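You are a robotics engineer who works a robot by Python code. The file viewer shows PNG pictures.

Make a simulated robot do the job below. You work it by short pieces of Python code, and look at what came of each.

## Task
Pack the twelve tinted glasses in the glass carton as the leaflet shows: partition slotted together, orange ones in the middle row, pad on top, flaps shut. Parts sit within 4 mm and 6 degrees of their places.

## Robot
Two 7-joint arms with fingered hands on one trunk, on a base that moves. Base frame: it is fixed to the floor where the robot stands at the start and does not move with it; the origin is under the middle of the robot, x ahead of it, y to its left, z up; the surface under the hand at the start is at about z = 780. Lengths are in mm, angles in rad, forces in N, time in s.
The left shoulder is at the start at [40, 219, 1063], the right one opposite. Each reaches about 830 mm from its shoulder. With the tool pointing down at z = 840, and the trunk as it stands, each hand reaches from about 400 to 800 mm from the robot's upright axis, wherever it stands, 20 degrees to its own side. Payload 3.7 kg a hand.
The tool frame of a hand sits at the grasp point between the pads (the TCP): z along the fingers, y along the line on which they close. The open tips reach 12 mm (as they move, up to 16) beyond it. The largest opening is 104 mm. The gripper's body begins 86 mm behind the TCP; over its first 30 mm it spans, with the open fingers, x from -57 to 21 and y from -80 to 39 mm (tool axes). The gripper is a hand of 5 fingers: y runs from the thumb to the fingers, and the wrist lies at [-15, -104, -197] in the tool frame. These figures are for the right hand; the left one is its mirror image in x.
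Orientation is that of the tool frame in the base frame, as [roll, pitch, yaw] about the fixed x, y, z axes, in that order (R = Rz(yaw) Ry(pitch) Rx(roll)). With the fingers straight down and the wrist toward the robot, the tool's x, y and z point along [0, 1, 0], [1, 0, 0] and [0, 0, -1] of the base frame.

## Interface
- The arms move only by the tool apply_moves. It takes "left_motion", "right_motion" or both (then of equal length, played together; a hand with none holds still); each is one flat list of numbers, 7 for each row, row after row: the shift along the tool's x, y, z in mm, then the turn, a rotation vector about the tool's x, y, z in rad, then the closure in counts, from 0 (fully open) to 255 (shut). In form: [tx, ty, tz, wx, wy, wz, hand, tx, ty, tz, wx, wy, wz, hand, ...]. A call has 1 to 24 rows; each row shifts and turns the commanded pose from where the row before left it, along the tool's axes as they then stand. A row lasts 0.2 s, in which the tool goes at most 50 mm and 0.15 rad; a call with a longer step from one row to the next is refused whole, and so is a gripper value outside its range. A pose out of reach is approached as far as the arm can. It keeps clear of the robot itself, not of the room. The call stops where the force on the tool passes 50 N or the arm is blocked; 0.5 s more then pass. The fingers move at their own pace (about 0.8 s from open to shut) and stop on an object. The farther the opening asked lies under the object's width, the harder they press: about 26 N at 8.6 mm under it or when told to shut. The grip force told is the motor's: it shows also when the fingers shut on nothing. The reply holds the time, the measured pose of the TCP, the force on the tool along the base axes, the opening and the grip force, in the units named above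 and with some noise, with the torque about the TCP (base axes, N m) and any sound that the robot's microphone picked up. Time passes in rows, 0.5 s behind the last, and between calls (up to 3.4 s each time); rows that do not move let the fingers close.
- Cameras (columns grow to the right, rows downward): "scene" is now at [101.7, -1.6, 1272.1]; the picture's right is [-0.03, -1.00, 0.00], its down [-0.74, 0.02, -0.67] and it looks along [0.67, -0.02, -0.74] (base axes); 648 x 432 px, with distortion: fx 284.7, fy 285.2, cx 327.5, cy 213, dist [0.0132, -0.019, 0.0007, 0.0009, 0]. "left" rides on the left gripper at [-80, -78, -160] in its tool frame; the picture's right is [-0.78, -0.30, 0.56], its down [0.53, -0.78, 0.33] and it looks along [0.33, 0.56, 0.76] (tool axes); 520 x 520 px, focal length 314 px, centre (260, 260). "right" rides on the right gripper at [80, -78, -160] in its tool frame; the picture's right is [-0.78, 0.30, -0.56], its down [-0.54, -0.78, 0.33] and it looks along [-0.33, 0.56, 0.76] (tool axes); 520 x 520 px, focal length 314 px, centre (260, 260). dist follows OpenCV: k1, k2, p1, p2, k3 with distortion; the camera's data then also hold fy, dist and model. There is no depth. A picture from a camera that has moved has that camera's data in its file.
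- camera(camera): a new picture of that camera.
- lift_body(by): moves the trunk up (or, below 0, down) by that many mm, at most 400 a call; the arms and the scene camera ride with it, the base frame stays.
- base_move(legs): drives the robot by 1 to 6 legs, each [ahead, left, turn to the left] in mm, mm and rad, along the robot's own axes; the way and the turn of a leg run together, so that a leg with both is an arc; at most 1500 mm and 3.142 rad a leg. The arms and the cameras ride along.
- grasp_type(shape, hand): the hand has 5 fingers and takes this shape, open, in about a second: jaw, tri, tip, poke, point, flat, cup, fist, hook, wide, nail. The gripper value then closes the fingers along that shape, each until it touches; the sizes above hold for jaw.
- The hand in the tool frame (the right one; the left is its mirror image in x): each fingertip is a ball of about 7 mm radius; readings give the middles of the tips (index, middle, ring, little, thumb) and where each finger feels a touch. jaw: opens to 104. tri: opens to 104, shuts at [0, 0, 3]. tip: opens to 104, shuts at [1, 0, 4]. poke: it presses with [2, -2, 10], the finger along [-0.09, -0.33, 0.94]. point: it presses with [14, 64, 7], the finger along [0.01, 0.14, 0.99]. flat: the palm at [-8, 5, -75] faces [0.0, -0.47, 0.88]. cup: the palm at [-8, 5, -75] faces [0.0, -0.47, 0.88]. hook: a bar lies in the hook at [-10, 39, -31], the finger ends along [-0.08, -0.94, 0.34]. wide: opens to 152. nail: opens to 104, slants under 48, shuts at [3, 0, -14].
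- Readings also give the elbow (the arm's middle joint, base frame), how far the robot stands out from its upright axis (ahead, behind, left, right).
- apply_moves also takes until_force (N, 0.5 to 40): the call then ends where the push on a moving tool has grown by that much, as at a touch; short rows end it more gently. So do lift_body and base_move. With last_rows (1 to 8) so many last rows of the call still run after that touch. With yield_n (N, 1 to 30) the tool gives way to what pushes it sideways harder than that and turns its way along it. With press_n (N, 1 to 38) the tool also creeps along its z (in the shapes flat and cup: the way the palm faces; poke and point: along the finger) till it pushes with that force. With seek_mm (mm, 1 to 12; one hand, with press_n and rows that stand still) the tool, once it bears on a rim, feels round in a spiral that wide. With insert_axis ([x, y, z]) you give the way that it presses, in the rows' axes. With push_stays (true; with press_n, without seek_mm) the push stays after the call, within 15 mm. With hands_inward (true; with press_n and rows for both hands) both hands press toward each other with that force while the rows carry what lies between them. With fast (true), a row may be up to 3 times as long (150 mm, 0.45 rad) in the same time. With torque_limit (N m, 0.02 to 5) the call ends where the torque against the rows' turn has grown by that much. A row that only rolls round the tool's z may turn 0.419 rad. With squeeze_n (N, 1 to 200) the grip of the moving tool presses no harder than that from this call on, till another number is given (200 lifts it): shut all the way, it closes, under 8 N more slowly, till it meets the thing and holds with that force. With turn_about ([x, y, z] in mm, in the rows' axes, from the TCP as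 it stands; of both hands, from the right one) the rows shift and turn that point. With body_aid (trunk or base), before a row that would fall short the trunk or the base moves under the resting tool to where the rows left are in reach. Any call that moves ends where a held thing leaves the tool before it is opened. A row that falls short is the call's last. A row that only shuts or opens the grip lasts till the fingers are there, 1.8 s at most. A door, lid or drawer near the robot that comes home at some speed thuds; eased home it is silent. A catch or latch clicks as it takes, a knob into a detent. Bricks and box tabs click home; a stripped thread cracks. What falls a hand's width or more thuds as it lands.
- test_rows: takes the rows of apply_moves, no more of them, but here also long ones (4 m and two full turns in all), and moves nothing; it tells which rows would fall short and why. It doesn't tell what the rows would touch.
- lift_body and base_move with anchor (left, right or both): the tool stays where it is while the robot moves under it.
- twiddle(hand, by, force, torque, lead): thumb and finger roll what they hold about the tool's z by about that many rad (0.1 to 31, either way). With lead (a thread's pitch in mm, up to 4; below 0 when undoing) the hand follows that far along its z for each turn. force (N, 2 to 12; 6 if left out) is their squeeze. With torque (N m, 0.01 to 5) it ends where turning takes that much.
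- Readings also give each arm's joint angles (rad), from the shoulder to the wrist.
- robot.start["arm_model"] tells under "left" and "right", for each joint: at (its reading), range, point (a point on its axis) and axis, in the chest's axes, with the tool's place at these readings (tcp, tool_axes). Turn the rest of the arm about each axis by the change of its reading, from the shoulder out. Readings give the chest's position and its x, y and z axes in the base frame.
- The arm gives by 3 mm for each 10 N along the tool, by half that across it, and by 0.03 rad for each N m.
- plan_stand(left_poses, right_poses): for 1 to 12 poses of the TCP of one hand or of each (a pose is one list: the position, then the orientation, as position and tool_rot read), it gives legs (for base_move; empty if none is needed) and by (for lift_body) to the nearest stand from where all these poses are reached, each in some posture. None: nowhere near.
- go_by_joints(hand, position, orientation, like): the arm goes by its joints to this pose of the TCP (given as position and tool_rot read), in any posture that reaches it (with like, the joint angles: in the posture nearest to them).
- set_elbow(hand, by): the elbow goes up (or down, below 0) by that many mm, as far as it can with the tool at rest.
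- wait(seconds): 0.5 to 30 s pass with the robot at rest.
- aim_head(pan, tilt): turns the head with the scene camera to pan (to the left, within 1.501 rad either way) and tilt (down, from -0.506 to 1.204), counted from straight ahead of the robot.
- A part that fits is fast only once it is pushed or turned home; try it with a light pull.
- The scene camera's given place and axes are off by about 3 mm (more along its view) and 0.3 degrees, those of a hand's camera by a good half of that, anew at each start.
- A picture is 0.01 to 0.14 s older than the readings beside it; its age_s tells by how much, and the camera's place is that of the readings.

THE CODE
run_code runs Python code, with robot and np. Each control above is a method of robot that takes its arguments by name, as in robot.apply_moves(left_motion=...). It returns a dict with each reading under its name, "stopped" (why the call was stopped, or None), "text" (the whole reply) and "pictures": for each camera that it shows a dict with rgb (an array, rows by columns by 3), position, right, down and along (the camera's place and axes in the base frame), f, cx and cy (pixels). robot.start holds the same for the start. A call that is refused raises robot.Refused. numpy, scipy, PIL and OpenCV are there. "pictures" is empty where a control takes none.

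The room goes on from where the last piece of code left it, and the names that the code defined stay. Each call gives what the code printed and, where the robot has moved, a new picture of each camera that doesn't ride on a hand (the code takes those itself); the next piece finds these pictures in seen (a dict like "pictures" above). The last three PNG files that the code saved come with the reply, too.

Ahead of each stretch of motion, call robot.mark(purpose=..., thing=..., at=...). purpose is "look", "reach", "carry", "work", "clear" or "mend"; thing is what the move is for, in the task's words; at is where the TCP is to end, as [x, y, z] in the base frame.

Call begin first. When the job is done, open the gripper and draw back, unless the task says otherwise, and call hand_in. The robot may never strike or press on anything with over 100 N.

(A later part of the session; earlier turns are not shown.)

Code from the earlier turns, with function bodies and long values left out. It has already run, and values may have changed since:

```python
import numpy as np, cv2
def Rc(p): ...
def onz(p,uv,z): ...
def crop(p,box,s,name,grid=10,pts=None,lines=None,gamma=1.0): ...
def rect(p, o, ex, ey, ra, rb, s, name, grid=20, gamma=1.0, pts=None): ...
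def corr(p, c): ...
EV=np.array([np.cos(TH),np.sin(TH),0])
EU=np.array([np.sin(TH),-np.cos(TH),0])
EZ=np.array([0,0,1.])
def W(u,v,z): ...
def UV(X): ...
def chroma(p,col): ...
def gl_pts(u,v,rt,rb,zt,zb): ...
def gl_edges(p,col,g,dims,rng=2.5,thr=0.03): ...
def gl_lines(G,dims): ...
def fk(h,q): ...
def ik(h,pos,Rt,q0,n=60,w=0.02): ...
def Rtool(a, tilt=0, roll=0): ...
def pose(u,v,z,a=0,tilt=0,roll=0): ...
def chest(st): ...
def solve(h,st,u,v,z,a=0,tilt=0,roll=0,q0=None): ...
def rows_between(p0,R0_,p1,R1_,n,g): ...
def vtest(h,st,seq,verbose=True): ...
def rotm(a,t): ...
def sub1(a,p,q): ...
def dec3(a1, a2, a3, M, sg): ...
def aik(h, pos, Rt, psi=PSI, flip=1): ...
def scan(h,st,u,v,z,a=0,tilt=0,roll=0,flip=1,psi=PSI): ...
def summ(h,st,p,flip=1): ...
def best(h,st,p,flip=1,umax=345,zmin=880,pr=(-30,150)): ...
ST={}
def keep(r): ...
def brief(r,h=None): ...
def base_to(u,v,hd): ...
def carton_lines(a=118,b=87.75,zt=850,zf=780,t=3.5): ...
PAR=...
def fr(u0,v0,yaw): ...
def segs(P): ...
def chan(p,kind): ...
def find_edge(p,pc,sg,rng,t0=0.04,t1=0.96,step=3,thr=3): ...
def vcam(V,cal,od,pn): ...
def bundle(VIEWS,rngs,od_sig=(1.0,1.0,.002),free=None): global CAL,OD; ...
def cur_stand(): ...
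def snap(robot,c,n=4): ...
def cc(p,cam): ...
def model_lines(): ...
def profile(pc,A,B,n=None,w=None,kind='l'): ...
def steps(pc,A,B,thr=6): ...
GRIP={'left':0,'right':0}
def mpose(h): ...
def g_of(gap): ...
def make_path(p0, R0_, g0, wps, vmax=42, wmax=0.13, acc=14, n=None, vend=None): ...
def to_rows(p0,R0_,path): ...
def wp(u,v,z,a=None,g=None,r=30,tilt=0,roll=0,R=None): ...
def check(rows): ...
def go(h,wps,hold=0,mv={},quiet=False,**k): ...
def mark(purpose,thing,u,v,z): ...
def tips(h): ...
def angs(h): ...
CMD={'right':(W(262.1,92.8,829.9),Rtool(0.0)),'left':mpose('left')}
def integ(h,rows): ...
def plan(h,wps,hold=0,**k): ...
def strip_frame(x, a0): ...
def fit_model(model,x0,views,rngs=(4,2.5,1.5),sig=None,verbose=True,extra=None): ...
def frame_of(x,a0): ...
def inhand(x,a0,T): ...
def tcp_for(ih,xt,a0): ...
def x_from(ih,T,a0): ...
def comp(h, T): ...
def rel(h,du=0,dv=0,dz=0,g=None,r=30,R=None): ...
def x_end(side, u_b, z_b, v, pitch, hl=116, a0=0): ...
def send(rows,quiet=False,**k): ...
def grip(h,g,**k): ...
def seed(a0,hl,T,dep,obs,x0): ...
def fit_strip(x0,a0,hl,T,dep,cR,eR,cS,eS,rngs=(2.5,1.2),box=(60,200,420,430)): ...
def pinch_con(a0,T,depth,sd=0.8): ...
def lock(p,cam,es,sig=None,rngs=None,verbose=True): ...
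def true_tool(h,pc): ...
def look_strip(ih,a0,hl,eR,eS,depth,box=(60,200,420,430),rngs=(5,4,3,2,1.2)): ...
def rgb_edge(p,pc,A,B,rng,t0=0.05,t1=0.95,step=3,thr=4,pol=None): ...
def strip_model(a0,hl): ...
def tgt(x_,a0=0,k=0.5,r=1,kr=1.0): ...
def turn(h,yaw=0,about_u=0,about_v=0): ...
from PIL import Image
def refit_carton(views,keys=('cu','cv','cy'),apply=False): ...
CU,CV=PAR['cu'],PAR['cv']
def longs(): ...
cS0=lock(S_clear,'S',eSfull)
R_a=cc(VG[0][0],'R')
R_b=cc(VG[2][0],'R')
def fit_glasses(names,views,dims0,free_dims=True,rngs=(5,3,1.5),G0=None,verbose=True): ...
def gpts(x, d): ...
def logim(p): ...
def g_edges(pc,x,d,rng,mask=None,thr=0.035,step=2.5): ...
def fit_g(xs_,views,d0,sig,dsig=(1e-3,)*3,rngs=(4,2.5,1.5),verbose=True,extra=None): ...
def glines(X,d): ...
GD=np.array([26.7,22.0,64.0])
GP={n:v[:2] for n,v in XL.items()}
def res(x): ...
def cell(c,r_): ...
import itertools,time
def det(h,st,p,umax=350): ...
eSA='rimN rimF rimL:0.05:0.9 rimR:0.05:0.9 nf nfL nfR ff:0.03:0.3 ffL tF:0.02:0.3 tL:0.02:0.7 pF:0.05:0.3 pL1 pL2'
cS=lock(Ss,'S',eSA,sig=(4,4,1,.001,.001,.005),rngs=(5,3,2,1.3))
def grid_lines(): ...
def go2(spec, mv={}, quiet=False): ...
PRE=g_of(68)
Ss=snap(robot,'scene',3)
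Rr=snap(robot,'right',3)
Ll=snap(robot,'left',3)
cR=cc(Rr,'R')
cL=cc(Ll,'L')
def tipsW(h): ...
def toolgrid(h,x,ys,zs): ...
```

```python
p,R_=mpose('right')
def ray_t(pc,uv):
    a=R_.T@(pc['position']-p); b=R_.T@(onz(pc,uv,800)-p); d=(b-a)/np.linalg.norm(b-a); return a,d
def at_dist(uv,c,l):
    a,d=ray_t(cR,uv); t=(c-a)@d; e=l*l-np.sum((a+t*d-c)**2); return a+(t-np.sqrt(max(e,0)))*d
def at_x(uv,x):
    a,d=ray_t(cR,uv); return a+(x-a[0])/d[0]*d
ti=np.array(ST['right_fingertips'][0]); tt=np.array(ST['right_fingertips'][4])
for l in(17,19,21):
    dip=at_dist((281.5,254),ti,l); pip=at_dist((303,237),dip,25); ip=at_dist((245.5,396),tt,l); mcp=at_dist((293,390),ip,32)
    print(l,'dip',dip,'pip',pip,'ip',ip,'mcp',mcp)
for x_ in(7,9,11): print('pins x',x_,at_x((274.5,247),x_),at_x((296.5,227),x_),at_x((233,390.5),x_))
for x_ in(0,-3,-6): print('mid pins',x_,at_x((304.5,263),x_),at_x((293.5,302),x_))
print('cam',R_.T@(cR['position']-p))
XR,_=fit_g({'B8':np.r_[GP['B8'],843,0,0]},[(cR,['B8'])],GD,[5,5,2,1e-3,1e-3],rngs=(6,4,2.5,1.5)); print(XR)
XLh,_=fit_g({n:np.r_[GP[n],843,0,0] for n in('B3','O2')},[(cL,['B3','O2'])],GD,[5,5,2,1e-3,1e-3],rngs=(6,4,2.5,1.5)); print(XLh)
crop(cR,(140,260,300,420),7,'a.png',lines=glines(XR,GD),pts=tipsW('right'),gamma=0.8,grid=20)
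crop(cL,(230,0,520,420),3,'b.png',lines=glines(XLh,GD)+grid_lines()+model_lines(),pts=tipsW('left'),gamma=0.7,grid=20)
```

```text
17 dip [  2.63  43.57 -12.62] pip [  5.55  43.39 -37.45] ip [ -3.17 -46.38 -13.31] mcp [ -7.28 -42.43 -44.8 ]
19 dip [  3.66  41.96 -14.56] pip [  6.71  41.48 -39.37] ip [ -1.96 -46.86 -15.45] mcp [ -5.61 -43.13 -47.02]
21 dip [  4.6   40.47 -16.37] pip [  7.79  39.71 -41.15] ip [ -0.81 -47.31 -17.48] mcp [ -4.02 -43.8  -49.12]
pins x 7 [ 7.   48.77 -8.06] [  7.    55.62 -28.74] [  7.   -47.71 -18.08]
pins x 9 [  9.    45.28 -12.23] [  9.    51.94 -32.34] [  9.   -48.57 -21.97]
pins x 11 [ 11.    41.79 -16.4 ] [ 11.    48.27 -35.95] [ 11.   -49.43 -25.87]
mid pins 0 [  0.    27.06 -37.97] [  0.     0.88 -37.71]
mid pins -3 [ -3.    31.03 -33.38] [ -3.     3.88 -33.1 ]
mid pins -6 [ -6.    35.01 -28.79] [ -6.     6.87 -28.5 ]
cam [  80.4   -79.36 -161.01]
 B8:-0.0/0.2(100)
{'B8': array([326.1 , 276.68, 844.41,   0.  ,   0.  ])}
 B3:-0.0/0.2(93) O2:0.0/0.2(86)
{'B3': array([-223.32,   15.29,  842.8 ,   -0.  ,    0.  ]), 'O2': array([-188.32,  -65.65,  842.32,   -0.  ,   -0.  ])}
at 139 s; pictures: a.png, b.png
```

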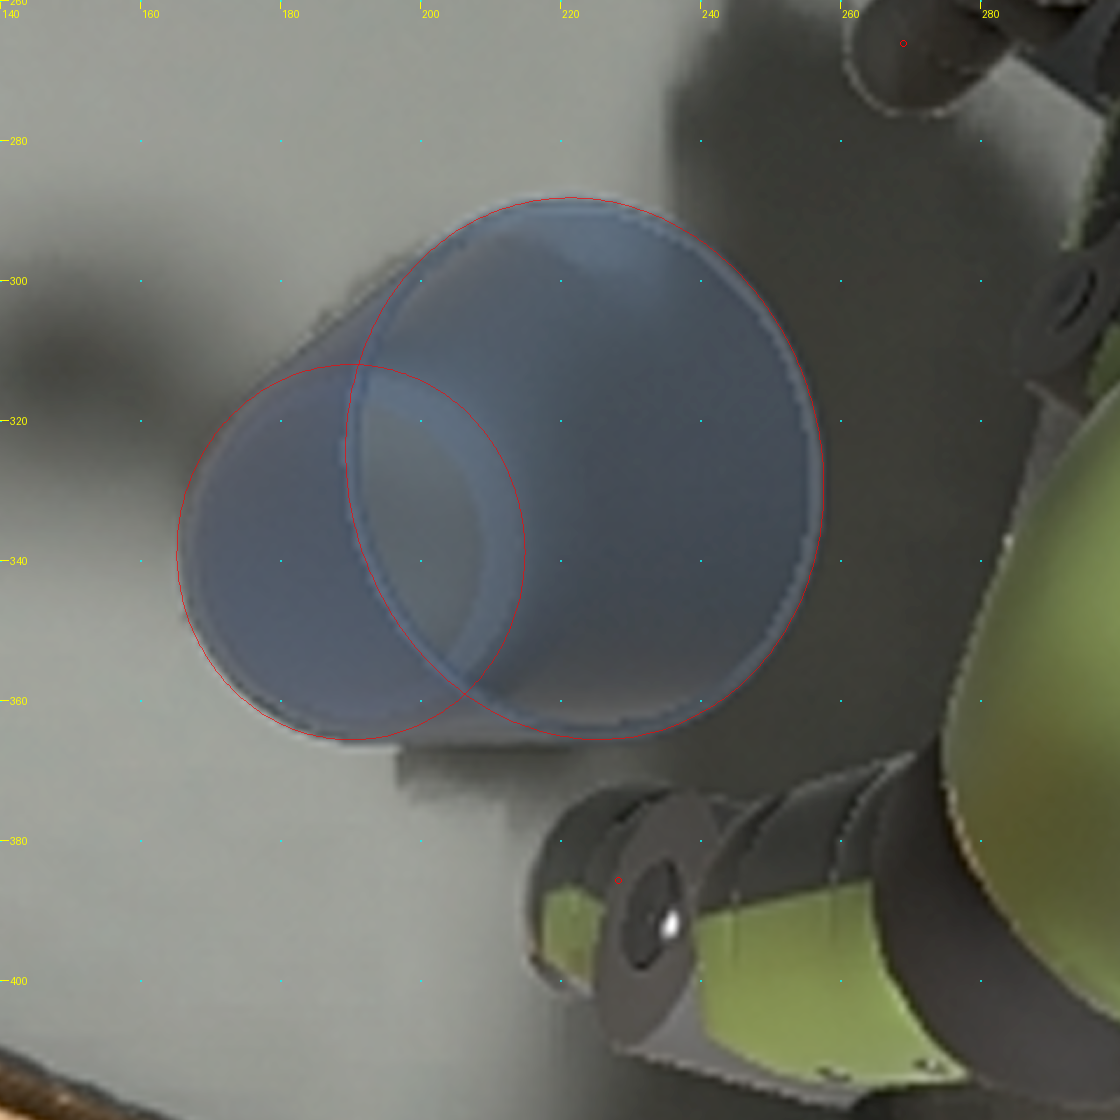

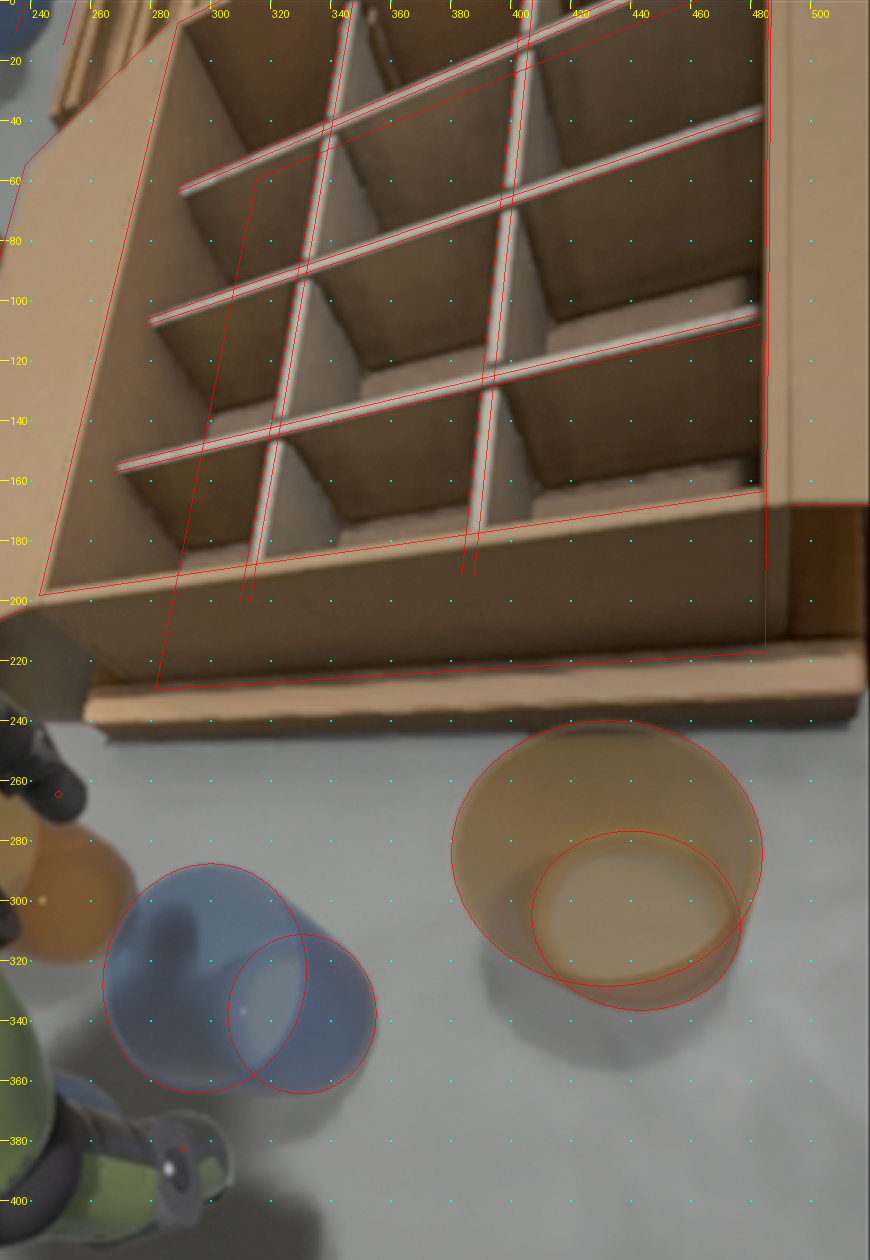

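```python
RG=26.5
def hand_spheres(h,g):
    si=1.5+(68-g)*0.22; st_=5+(68-g)*0.17
    ch=[[(0,g/2+7,4,7),(2.5,g/2+7+si,-13,7.8),(5,43-(68-g)*0.1,-38,9)],[(0,-g/2-8,3,8),(-1,-g/2-8-st_,-14.5,10),(-5,-44,-46,12)]]
    out=[]
    for c in ch:
        c=np.array(c,float); out.append(np.vstack([np.linspace(c[0],c[1],8),np.linspace(c[1],c[2],5)[1:]]))
    out=np.array(out)
    if h=='left': out[...,0]*=-1
    return out
def Ruv(a,tilt=0,roll=0): return np.array([EU,EV,EZ])@Rtool(a,tilt,roll)
def sd_box(P,lo,hi):
    q=np.maximum(np.array(lo)-P,P-np.array(hi)); return np.linalg.norm(np.maximum(q,0),axis=-1)+np.minimum(q.max(-1),0)
def sd_cyl(P,c,r,zt):
    q=np.stack([np.linalg.norm(P[...,:2]-c,axis=-1)-r,P[...,2]-zt],-1); return np.linalg.norm(np.maximum(q,0),axis=-1)+np.minimum(q.max(-1),0)
def clear_at(h,tcp,Rm,g,filled,detail=False):
    S=hand_spheres(h,g); P=tcp+S[...,:3]@Rm.T; P=P-np.array([CU,CV,0]); r=S[...,3]; a,b=116.8,87.5; D={}
    D['wall']=np.min([sd_box(P,lo,hi) for lo,hi in(((-200,b,0),(200,b+60,854.4)),((-200,-b-60,0),(200,-b,854.4)),((a,-200,0),(a+4,200,854.2)),((-a-4,-200,0),(-a,200,854.2)))],0)-r
    D['part']=np.min([sd_box(P,(-200,v-1.5,0),(200,v+1.5,834.8)) for v in(-29.6,29.6)]+[sd_box(P,(u-1.5,-200,0),(u+1.5,200,834.8)) for u in(-59.3,0,59.3)],0)-r
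    if filled: D['nb']=np.min([sd_cyl(P,(c if len(c)==2 and isinstance(c,np.ndarray) else cell(*c))-np.array([CU,CV]),26.7,847) for c in filled],0)-r
    if detail: return {k:v.min(1).round(1).tolist() for k,v in D.items()}
    return min(v.min() for v in D.values())
def pose_for(c,a,ox,roll,tipz,sh=(0,0)):
    # ox: offset of the pinch line from the glass axis along the level tool x
    R0=Ruv(a); Rm=Ruv(a,0,roll); mid=np.r_[np.array(c)+sh,tipz]+ox*R0[:,0]
    return mid-Rm@np.array([0,0,3.5]),Rm,2*np.sqrt((RG+7.5)**2-ox**2)-15
def opt_cell(h,c,filled,arange,ox,roll,tipz,smax=1.2):
    b=(-99,)
    for a in arange:
        for sh in itertools.product((-smax,0,smax),repeat=2):
            t,Rm,g=pose_for(cell(*c),a,ox,roll,tipz,sh); v=min(clear_at(h,t,Rm,g,filled),clear_at(h,t,Rm,g+5,filled)+1.5)
            if v>b[0]: b=(round(v,1),a,sh)
    return b
print('right back corner')
for ox,roll in((0,0),(5,0),(7,0),(9,0),(5,12),(7,12),(7,20),(9,12),(0,20),(5,25)):
    print(ox,roll,[ (tz,)+opt_cell('right',(4,1),[],range(26,60,2),ox,roll,tz)[:2] for tz in(843,847,851,855,859,862)])
print(Ruv(45,0,12))
```

```text
right back corner
0 0 [(843, np.float64(-6.0), 40), (847, np.float64(-4.4), 40), (851, np.float64(-3.7), 42), (855, np.float64(-2.8), 42), (859, np.float64(-0.7), 44), (862, np.float64(1.7), 44)]
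5 0 [(843, np.float64(-2.3), 40), (847, np.float64(-1.1), 40), (851, np.float64(-0.0), 42), (855, np.float64(0.9), 42), (859, np.float64(2.4), 44), (862, np.float64(4.2), 44)]
7 0 [(843, np.float64(-0.8), 40), (847, np.float64(0.3), 40), (851, np.float64(1.4), 42), (855, np.float64(2.5), 42), (859, np.float64(3.8), 44), (862, np.float64(5.5), 44)]
9 0 [(843, np.float64(0.7), 40), (847, np.float64(1.9), 40), (851, np.float64(3.0), 42), (855, np.float64(4.2), 42), (859, np.float64(5.4), 44), (862, np.float64(6.9), 44)]
5 12 [(843, np.float64(-4.3), 38), (847, np.float64(-2.4), 40), (851, np.float64(-1.2), 42), (855, np.float64(0.8), 42), (859, np.float64(2.3), 44), (862, np.float64(4.1), 44)]
7 12 [(843, np.float64(-2.9), 38), (847, np.float64(-1.0), 40), (851, np.float64(0.3), 40), (855, np.float64(2.3), 42), (859, np.float64(3.8), 44), (862, np.float64(5.4), 44)]
7 20 [(843, np.float64(-4.0), 38), (847, np.float64(-2.4), 40), (851, np.float64(-0.1), 40), (855, np.float64(1.8), 42), (859, np.float64(3.6), 42), (862, np.float64(5.4), 44)]
9 12 [(843, np.float64(-1.5), 38), (847, np.float64(0.4), 40), (851, np.float64(1.9), 40), (855, np.float64(3.9), 42), (859, np.float64(5.2), 44), (862, np.float64(6.9), 44)]
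0 20 [(843, np.float64(-8.3), 36), (847, np.float64(-6.5), 40), (851, np.float64(-4.8), 40), (855, np.float64(-2.6), 42), (859, np.float64(-0.7), 42), (862, np.float64(1.6), 44)]
5 25 [(843, np.float64(-6.4), 38), (847, np.float64(-4.4), 40), (851, np.float64(-1.8), 40), (855, np.float64(0.1), 42), (859, np.float64(2.2), 42), (862, np.float64(4.1), 44)]
[[-0.69 -0.71 -0.15]
 [-0.69  0.71 -0.15]
 [ 0.21  0.   -0.98]]
at 139 s; pictures: none, as the robot has not moved
```

```python
def tab(title,h,c,filled,ar,opts,tzs=(843,846,849,853,857)):
    print(title)
    for ox,roll in opts: print('  ox',ox,'roll',roll,' | '.join(f'{tz}: %.1f a{"%d"}'%opt_cell(h,c,filled,ar,ox,roll,tz)[:2] for tz in tzs))
tab('back c4 right','right',(4,1),[],range(30,56,2),((5,-10),(7,-10),(5,-18),(7,-18),(9,-10)))
tab('back c2 left, c1 filled','left',(2,1),[(1,1)],range(-80,-40,2),((0,0),(-3,0),(-5,0),(-3,10)))
tab('back c3 right, both filled','right',(3,1),[(2,1),(4,1)],range(40,80,2),((0,0),(3,0),(0,-10),(0,-18)))
tab('mid c1 left','left',(1,2),[(1,1),(2,1)],range(-50,0,2),((0,0),(-3,0),(-5,0),(-7,0),(-5,10)))
tab('mid c2 left','left',(2,2),[(1,1),(2,1),(3,1),(1,2),(3,2)],range(-60,-30,2),((0,0),))
tab('front c4 left','left',(4,3),[(3,2),(4,2)],range(-60,-30,2),((0,0),(5,0),(7,0),(7,-10),(9,-10)))
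tab('front c2 left, c1 empty','left',(2,3),[(1,2),(2,2),(3,2),(3,3)],range(-80,-40,2),((0,0),(3,0),(5,0),(7,0),(5,-10)))
tab('front c2 left, both','left',(2,3),[(1,2),(2,2),(3,2),(3,3),(1,3)],range(-80,-40,2),((0,0),(3,0),(0,-10),(0,-18)))
tab('front c2 left, both, index to the wall','left',(2,3),[(1,2),(2,2),(3,2),(3,3),(1,3)],range(-140,-100,2),((0,0),(3,0),(0,-10)))
```

```text
back c4 right
  ox 5 roll -10 843: -0.6 a40 | 846: -0.3 a40 | 849: 0.0 a42 | 853: 0.8 a42 | 857: 1.5 a44
  ox 7 roll -10 843: 0.7 a40 | 846: 1.1 a40 | 849: 1.6 a42 | 853: 2.4 a42 | 857: 3.0 a44
  ox 5 roll -18 843: -0.2 a40 | 846: 0.1 a42 | 849: 0.7 a42 | 853: 0.8 a42 | 857: 1.5 a44
  ox 7 roll -18 843: 0.7 a40 | 846: 1.7 a42 | 849: 2.4 a42 | 853: 2.4 a42 | 857: 3.1 a44
  ox 9 roll -10 843: 0.9 a38 | 846: 2.7 a40 | 849: 3.4 a42 | 853: 4.1 a42 | 857: 4.7 a44
back c2 left, c1 filled
  ox 0 roll 0 843: 0.7 a-54 | 846: 2.5 a-56 | 849: 3.3 a-56 | 853: 4.0 a-58 | 857: 5.9 a-60
  ox -3 roll 0 843: 0.9 a-50 | 846: 3.7 a-54 | 849: 5.8 a-56 | 853: 6.4 a-58 | 857: 7.8 a-60
  ox -5 roll 0 843: 0.8 a-48 | 846: 3.8 a-60 | 849: 6.7 a-56 | 853: 8.2 a-58 | 857: 9.3 a-58
  ox -3 roll 10 843: 1.0 a-48 | 846: 3.8 a-52 | 849: 6.3 a-56 | 853: 6.5 a-58 | 857: 7.8 a-60
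back c3 right, both filled
  ox 0 roll 0 843: 0.7 a54 | 846: 1.9 a54 | 849: 2.5 a56 | 853: 3.6 a56 | 857: 5.0 a60
  ox 3 roll 0 843: 0.9 a50 | 846: 2.2 a50 | 849: 2.9 a52 | 853: 4.1 a52 | 857: 5.5 a54
  ox 0 roll -10 843: 0.8 a50 | 846: 2.3 a54 | 849: 2.7 a54 | 853: 3.7 a56 | 857: 5.1 a60
  ox 0 roll -18 843: 0.7 a50 | 846: 2.0 a54 | 849: 2.7 a54 | 853: 3.6 a56 | 857: 5.1 a60
mid c1 left
  ox 0 roll 0 843: 0.3 a-28 | 846: 1.3 a-28 | 849: 1.6 a-28 | 853: 3.1 a-28 | 857: 5.2 a-28
  ox -3 roll 0 843: 0.8 a-28 | 846: 3.8 a-28 | 849: 4.2 a-28 | 853: 5.4 a-28 | 857: 7.6 a-28
  ox -5 roll 0 843: 1.1 a-28 | 846: 4.0 a-28 | 849: 6.0 a-28 | 853: 7.0 a-28 | 857: 9.0 a-28
  ox -7 roll 0 843: 1.3 a-28 | 846: 4.1 a-28 | 849: 7.0 a-28 | 853: 8.8 a-28 | 857: 10.6 a-28
  ox -5 roll 10 843: 1.1 a-28 | 846: 4.0 a-28 | 849: 6.9 a-30 | 853: 7.8 a-30 | 857: 9.0 a-28
mid c2 left
  ox 0 roll 0 843: 1.3 a-46 | 846: 4.2 a-46 | 849: 7.1 a-46 | 853: 9.9 a-44 | 857: 11.6 a-44
front c4 left
  ox 0 roll 0 843: -6.6 a-46 | 846: -5.5 a-46 | 849: -4.4 a-46 | 853: -3.2 a-46 | 857: -1.7 a-46
  ox 5 roll 0 843: -3.1 a-46 | 846: -2.1 a-46 | 849: -1.0 a-46 | 853: 0.5 a-46 | 857: 1.8 a-46
  ox 7 roll 0 843: -1.6 a-46 | 846: -0.5 a-46 | 849: 0.6 a-46 | 853: 2.0 a-46 | 857: 3.3 a-46
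  ox 7 roll -10 843: -0.0 a-46 | 846: 0.7 a-46 | 849: 1.4 a-46 | 853: 2.5 a-46 | 857: 3.3 a-46
  ox 9 roll -10 843: 0.7 a-48 | 846: 1.3 a-48 | 849: 2.0 a-48 | 853: 3.2 a-48 | 857: 4.5 a-46
front c2 left, c1 empty
  ox 0 roll 0 843: 0.7 a-60 | 846: 1.7 a-60 | 849: 2.4 a-60 | 853: 3.6 a-60 | 857: 5.7 a-62
  ox 3 roll 0 843: 0.8 a-62 | 846: 3.8 a-60 | 849: 5.0 a-60 | 853: 6.1 a-60 | 857: 7.7 a-62
  ox 5 roll 0 843: 1.1 a-62 | 846: 4.0 a-62 | 849: 6.8 a-60 | 853: 7.9 a-60 | 857: 9.1 a-62
  ox 7 roll 0 843: 1.3 a-64 | 846: 4.1 a-62 | 849: 7.0 a-62 | 853: 9.7 a-60 | 857: 10.8 a-60
  ox 5 roll -10 843: 1.1 a-62 | 846: 4.0 a-62 | 849: 6.8 a-60 | 853: 8.1 a-60 | 857: 9.1 a-60
front c2 left, both
  ox 0 roll 0 843: -0.8 a-58 | 846: 0.2 a-58 | 849: 1.3 a-58 | 853: 2.5 a-58 | 857: 4.6 a-60
  ox 3 roll 0 843: -1.2 a-54 | 846: -0.2 a-54 | 849: 0.8 a-54 | 853: 2.6 a-54 | 857: 4.8 a-56
  ox 0 roll -10 843: -0.9 a-54 | 846: 0.5 a-56 | 849: 1.3 a-56 | 853: 3.0 a-58 | 857: 4.7 a-60
  ox 0 roll -18 843: -0.7 a-56 | 846: 0.7 a-54 | 849: 1.5 a-56 | 853: 2.9 a-58 | 857: 4.8 a-60
front c2 left, both, index to the wall
  ox 0 roll 0 843: 0.1 a-122 | 846: 0.7 a-122 | 849: 1.4 a-122 | 853: 3.0 a-122 | 857: 5.0 a-120
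  ox 3 roll 0 843: 0.7 a-124 | 846: 1.8 a-126 | 849: 2.0 a-126 | 853: 3.4 a-126 | 857: 5.4 a-126
  ox 0 roll -10 843: 0.7 a-124 | 846: 2.0 a-124 | 849: 2.5 a-124 | 853: 3.3 a-124 | 857: 5.1 a-120
at 139 s; pictures: none, as the robot has not moved
```

```python
DEPG=5.5
def pick_wp(h,xg,a,ox,k=0.7,dep=None):
    R0=Rtool(a); t=W(xg[0],xg[1],xg[2]-(dep or DEPG)+3.5)+ox*R0[:,0]
    return t+k*(CMD[h][0]-mpose(h)[0]),R0,t
def rel_glass(h,xg):
    p,R_=mpose(h); return R_.T@(W(*xg[:3])-p)
tR=pick_wp('right',[326.3,276.6,843.8],0,7.5); tL=pick_wp('left',XLh['B3'],-55,-7.5)
mark('reach','blue glasses',*UV(tR[2]))
r=go2({'right':([dict(p=tR[0]+18*EZ,R=tR[1],r=8),dict(p=tR[0],R=tR[1])],dict(vmax=14,acc=8)),'left':([dict(p=tL[0]+18*EZ,R=tL[1],r=8),dict(p=tL[0],R=tL[1])],dict(vmax=14,acc=8))},mv=dict(until_force=3))
def hand_fit(h,n,x0,sig=(5,5,2,1e-3,1e-3),rngs=(5,3,1.5),name=None,pc=None):
    cam=h[0].upper()
    if pc is None: pc=cc(snap(robot,h,3),cam)
    X,_=fit_g({n:np.array(x0,float)},[(pc,[n])],GD,list(sig),rngs=rngs)
    if name: crop(pc,(130,220,330,420) if h=='right' else (190,220,390,420),5,name,lines=glines(X,GD),pts=tipsW(h),gamma=0.7,grid=20)
    print(h,n,X[n],'in tool',rel_glass(h,X[n])); return X[n],pc
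xR,cR=hand_fit('right','B8',np.r_[GP['B8'],843,0,0],name='b.png'); xL,cL=hand_fit('left','B3',XLh['B3'],name='a.png')
```

```text
rows 5
stopped:  | t 140.8
  right uv [317.52 276.52 842.7 ] err [-0.23 -0.12  1.04] mrad [-1.59 -1.   -0.42] F [ 1.31 -0.52  0.3 ] gap 66.9 ff 0.0 elb [ 271. -117. 1038.]
  left uv [-219.1     8.79  841.3 ] err [ 0.41 -0.3   2.67] mrad [-6.07 -3.53 -0.49] F [-0.31 -0.85  0.2 ] gap 67.9 ff 0.0 elb [-567. -182.  979.]
 B8:-0.1/0.3(86)
right B8 [324.96 276.49 845.64   0.     0.  ] in tool [-7.44 -0.03 -2.93]
 B3:-0.0/0.3(84)
left B3 [-222.89   14.56  844.3    -0.      0.  ] in tool [ 6.88  0.2  -3.05]
at 141 s; pictures: scene, b.png, a.png
```

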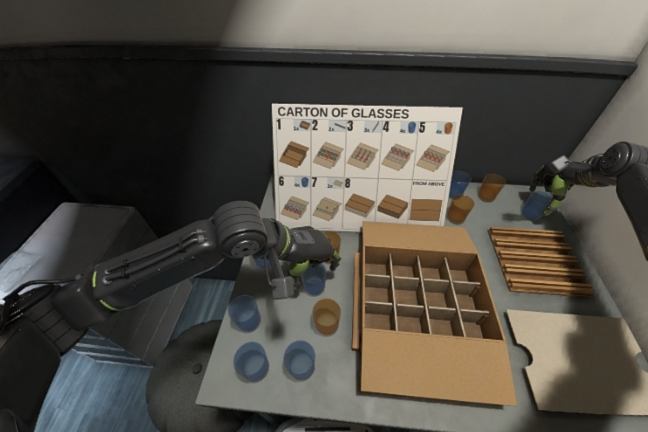

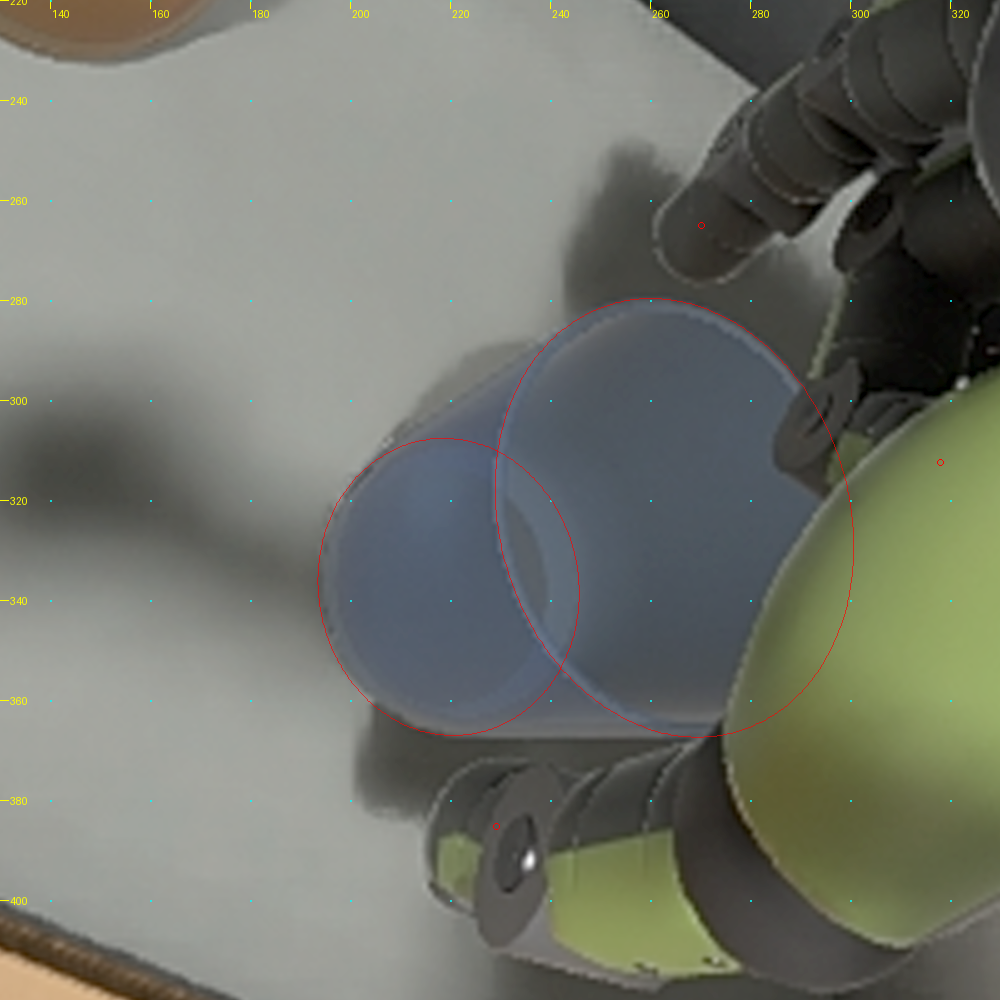

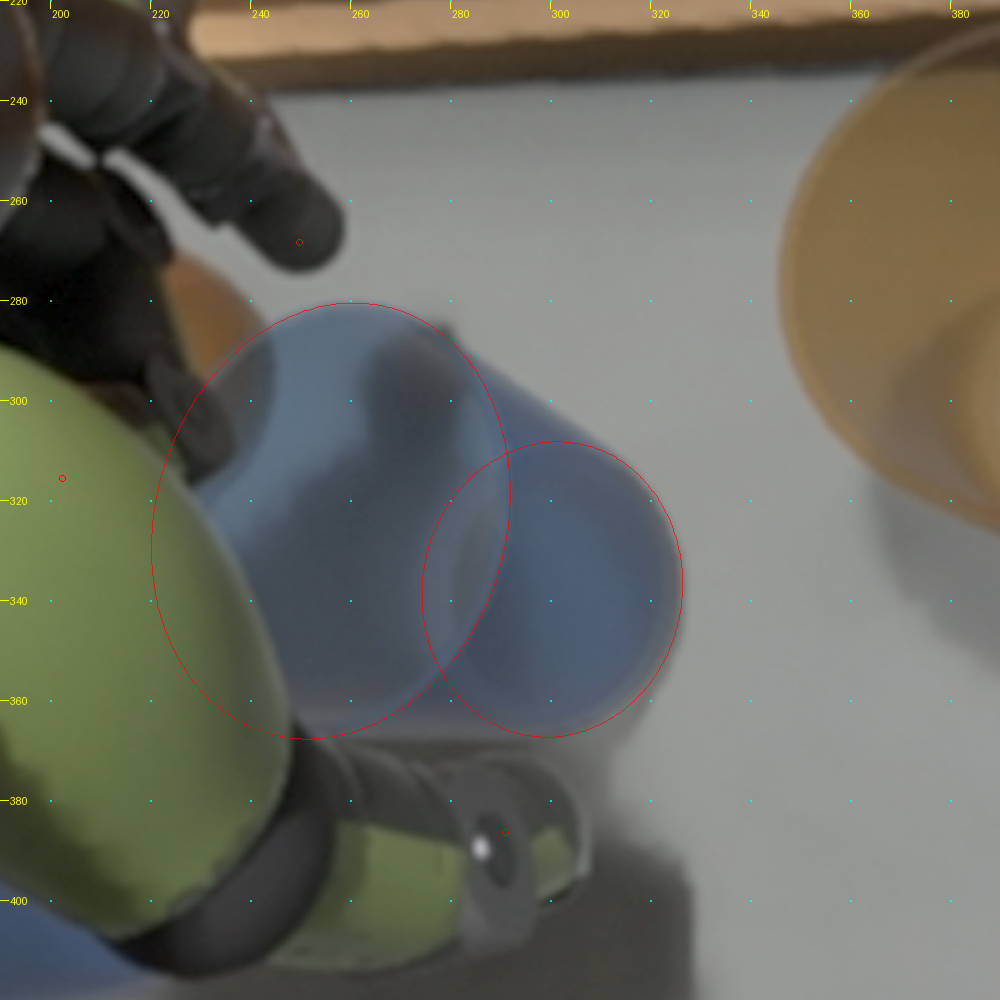

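```python
def handmask(h):
    import cv2
    M=np.zeros((520,520),np.uint8)
    P=np.array([(283,292),(300,262),(520,150),(520,520),(200,520),(212,380),(228,369),(272,364),(277,340),(283,318)])
    if h=='left': P[:,0]=519-P[:,0]+1
    cv2.fillPoly(M,[P.astype(np.int32)],1); return M
MASK={h:handmask(h) for h in('left','right')}
for nm,pc,n,x0,mk in(('hoverR',cc(Rr,'R'),'B8',XR['B8'],None),('graspR',cR,'B8',xR,MASK['right']),('hoverL',cc(Ll,'L'),'B3',XLh['B3'],None),('hoverL',cc(Ll,'L'),'O2',XLh['O2'],None),('graspL',cL,'B3',xL,MASK['left']),('hoverR',cc(Rr,'R'),'O4',np.r_[GP['O4'],843,0,0],None)):
    X,d=fit_g({n:x0},[(pc,[n],mk)],GD,[5,5,5,1e-3,1e-3],(2,2,3),rngs=(3,2,1.5),extra=lambda x:[(x[2]-x[-1]-779)/0.02]); print(nm,X,d)
```

```text
B8:0.0/0.1(98)
hoverR {'B8': array([327.54, 278.3 , 840.26,   0.  ,   0.  ])} [27.39 23.36 61.26]
 B8:-0.0/0.2(66)
graspR {'B8': array([327.1 , 278.81, 841.  ,   0.  ,   0.  ])} [27.38 23.35 62.  ]
 B3:-0.0/0.2(92)
hoverL {'B3': array([-223.18,   16.01,  841.46,   -0.  ,    0.  ])} [26.88 22.46 62.46]
 O2:-0.0/0.2(86)
hoverL {'O2': array([-187.56,  -65.26,  840.3 ,   -0.  ,   -0.  ])} [26.91 23.02 61.3 ]
 B3:-0.0/0.2(58)
graspL {'B3': array([-222.55,   17.05,  841.14,   -0.  ,    0.  ])} [27.23 22.88 62.14]
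 O4:0.0/0.1(103)
hoverR {'O4': array([226.28, 338.83, 841.92,   0.  ,   0.  ])} [27.18 23.14 62.92]
at 141 s; pictures: none, as the robot has not moved
```

```python
eLh='rimL rimN:0.03:0.6 rimF:0.03:0.9 nfL:0.6:0.97 ffL:0.2:0.95 ff:0.05:0.95 ffR'
cLl=lock(Ll,'L',eLh); cS=lock(Ss,'S',eSA.replace('ff:0.03:0.3','ff').replace('tL:0.02:0.7','tL:0.02:0.35'))
for ns in(['O2'],['B3'],['O2','B3']):
    X,d=fit_g({n:np.r_[GP[n],842,0,0] for n in ns},[(cLl,ns),(cS,ns),(cS0,ns)],GD,[5,5,5,1e-3,1e-3],(2,2,3),rngs=(4,3,2,1.5)); print(X,d)
cRl=cc(Rr,'R')
X,d=fit_g({n:np.r_[GP[n],842,0,0] for n in ['B8','O4']},[(cRl,['B8','O4']),(cS,['B8','O4']),(R_a,['O4']),(R_b,['O4'])],GD,[5,5,5,1e-3,1e-3],(2,2,3),rngs=(4,3,2,1.5)); print(X,d)
X,d=fit_g({n:np.r_[GP[n],842,0,0] for n in ['O2']},[(cLl,['O2']),(cS,['O2']),(cS0,['O2'])],GD,[5,5,5,1e-3,1e-3],(2,2,3),rngs=(4,3,2,1.5))
crop(cLl,(370,230,500,350),9,'a.png',lines=glines(X,d),grid=20,gamma=0.8); crop(cLl,(370,230,500,350),9,'b.png',grid=200,gamma=0.8)
```

```text
lock L [-0.7   0.95 -2.17] [-1.26 -2.15  0.19]  rimL:0.4 rimN:0.1 rimF:0.0 nfL:0.2 ffL:0.1 ff:-0.1 ffR:0.2
lock S [ 0.07  0.01 -0.22] [0.58 0.25 0.27]  rimN:0.3 rimF:0.1 rimL:0.3 rimR:-0.0 nf:0.0 nfL:0.2 nfR:-0.1 ff:-0.3 ffL:0.1 tF:-0.0 tL:-0.0 pF:0.1 pL1:-0.0 pL2:-0.0
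 O2:-0.0/0.2(86) O2:0.1/0.2(80) O2:0.1/0.1(80)
{'O2': array([-190.31,  -65.97,  845.16,   -0.  ,    0.  ])} [26.48 22.85 58.62]
 B3:-0.1/0.2(92) B3:0.1/0.4(78) B3:0.2/0.2(73)
{'B3': array([-225.13,   15.84,  843.09,    0.  ,    0.  ])} [26.9  22.36 62.6 ]
 O2:-0.0/0.2(86) B3:-0.1/0.2(89) O2:0.2/0.2(80) B3:0.0/0.4(78) O2:0.2/0.2(82) B3:0.1/0.3(74)
{'O2': array([-190.23,  -65.91,  844.72,   -0.  ,    0.  ]), 'B3': array([-225.27,   15.05,  844.76,    0.  ,    0.  ])} [26.57 22.67 60.1 ]
 B8:-0.0/0.2(99) O4:-0.0/0.2(102) B8:-0.1/0.2(72) O4:-0.0/0.3(87) O4:0.2/0.5(99) O4:-0.1/0.4(78)
{'B8': array([326.89, 277.48, 842.34,   0.  ,   0.  ]), 'O4': array([226.49, 337.43, 843.68,   0.  ,  -0.  ])} [27.   22.58 63.04]
 O2:-0.0/0.2(86) O2:0.1/0.2(80) O2:0.1/0.1(80)
at 141 s; pictures: a.png, b.png
```

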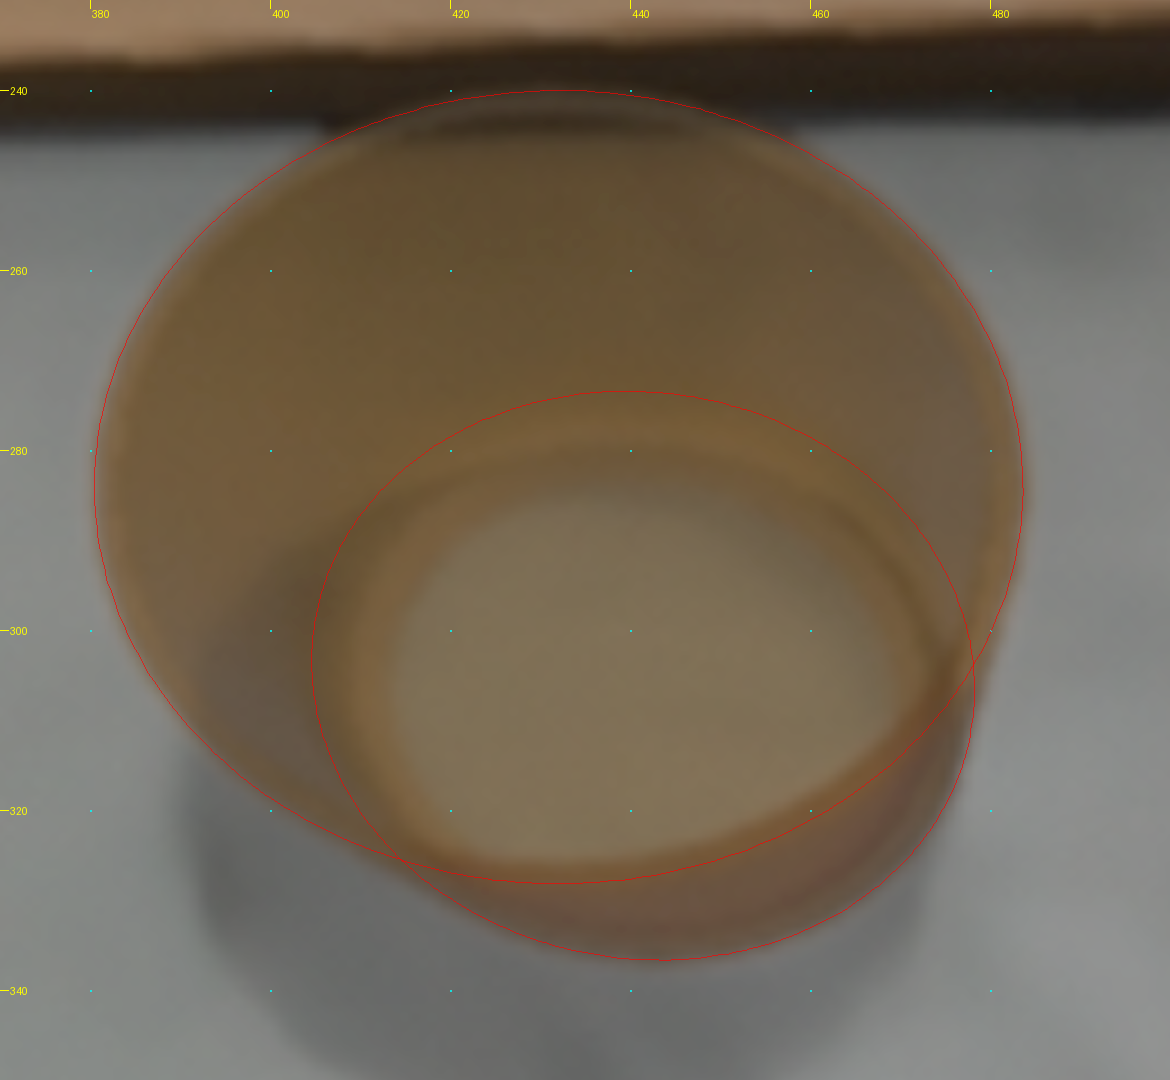

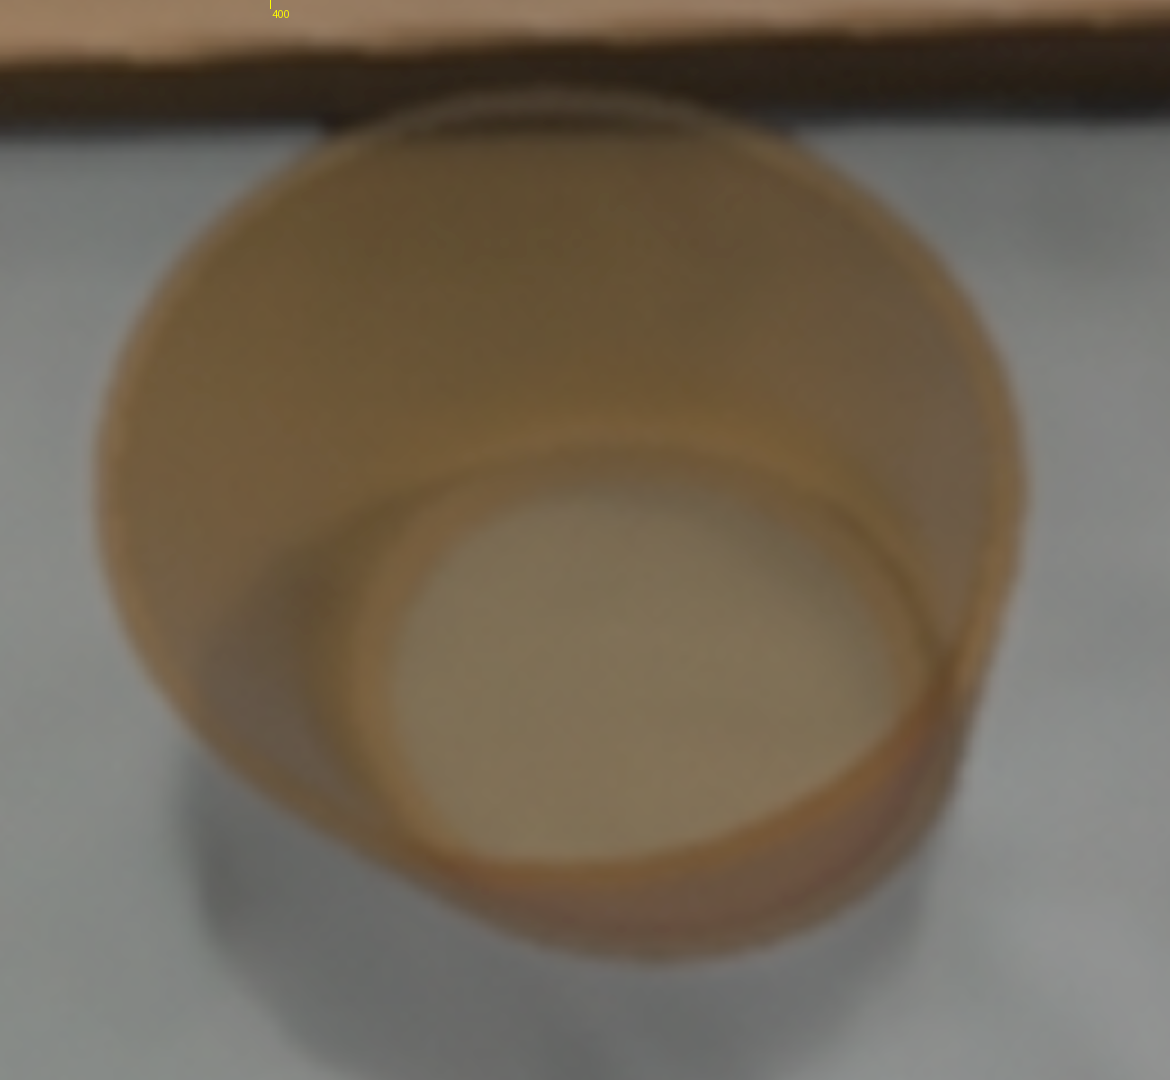

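```python
GD=np.array([26.85,22.7,62.5])
mark('work','blue glasses',*UV(tR[2]))
r=send({'right':[-1.2,0,2.0,0,0,0,PRE,0,0,0,0,0,0,255.],'left':[0.3,0,0.5,0,0,0,PRE,0,0,0,0,0,0,255.]},squeeze_n=8)
for h in('right','left'): print(h,ST[h+'_fingertips'][0],ST[h+'_fingertips'][4])
def hand_fit(h,n,x0,sig=(5,5,2,1e-3,1e-3),rngs=(5,3,1.5),name=None,pc=None,mask=True,lines=[]):
    cam=h[0].upper()
    if pc is None: pc=cc(snap(robot,h,3),cam)
    X,_=fit_g({n:np.array(x0,float)},[(pc,[n],MASK[h] if mask else None)],GD,list(sig),rngs=rngs)
    if name: crop(pc,(130,220,330,420) if h=='right' else (190,220,390,420),5,name,lines=glines(X,GD)+lines,pts=tipsW(h),gamma=0.7,grid=20)
    print(h,n,X[n],'in tool',rel_glass(h,X[n])); return X[n],pc
xR,cR=hand_fit('right','B8',np.r_[GP['B8'],843,0,0],sig=(5,5,1,3,3),name='b.png'); xL,cL=hand_fit('left','B3',XLh['B3'],sig=(5,5,1,3,3),name='a.png')
```

```text
stopped:  | t 142.8
  right uv [319.19 277.04 838.4 ] err [ 0.24  0.4  -1.26] mrad [-1.59 -3.   -0.42] F [ 0.25 -1.09  0.3 ] gap 43.0 ff 8.7 elb [ 271. -117. 1037.]
  left uv [-219.37    8.55  841.  ] err [ 0.32 -0.79  2.87] mrad [-4.44 -2.38  0.51] F [-0.07 -0.29 -0.6 ] gap 42.4 ff 7.6 elb [-567. -182.  979.]
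  >> left_touch: [[1.1, 22.9, 4.2], -, -, -, [1.9, -25.3, 2.6]] | right_touch: [[-1.3, 23.4, 4.3], -, -, -, [-0.9, -24.7, 3.5]]
right [1.4, 26.9, 3.9] [0.0, -31.0, 3.0]
left [0.5, 27.8, 4.0] [0.2, -30.8, 2.9]
 B8:0.0/0.2(60)
right B8 [327.97 275.08 843.08  -1.14   1.36] in tool [-8.8  -1.96 -4.65]
 B3:-0.0/0.1(55)
left B3 [-223.34   16.81  843.11    0.62   -1.16] in tool [ 9.04  1.49 -2.15]
at 143 s; pictures: scene, b.png, a.png
```

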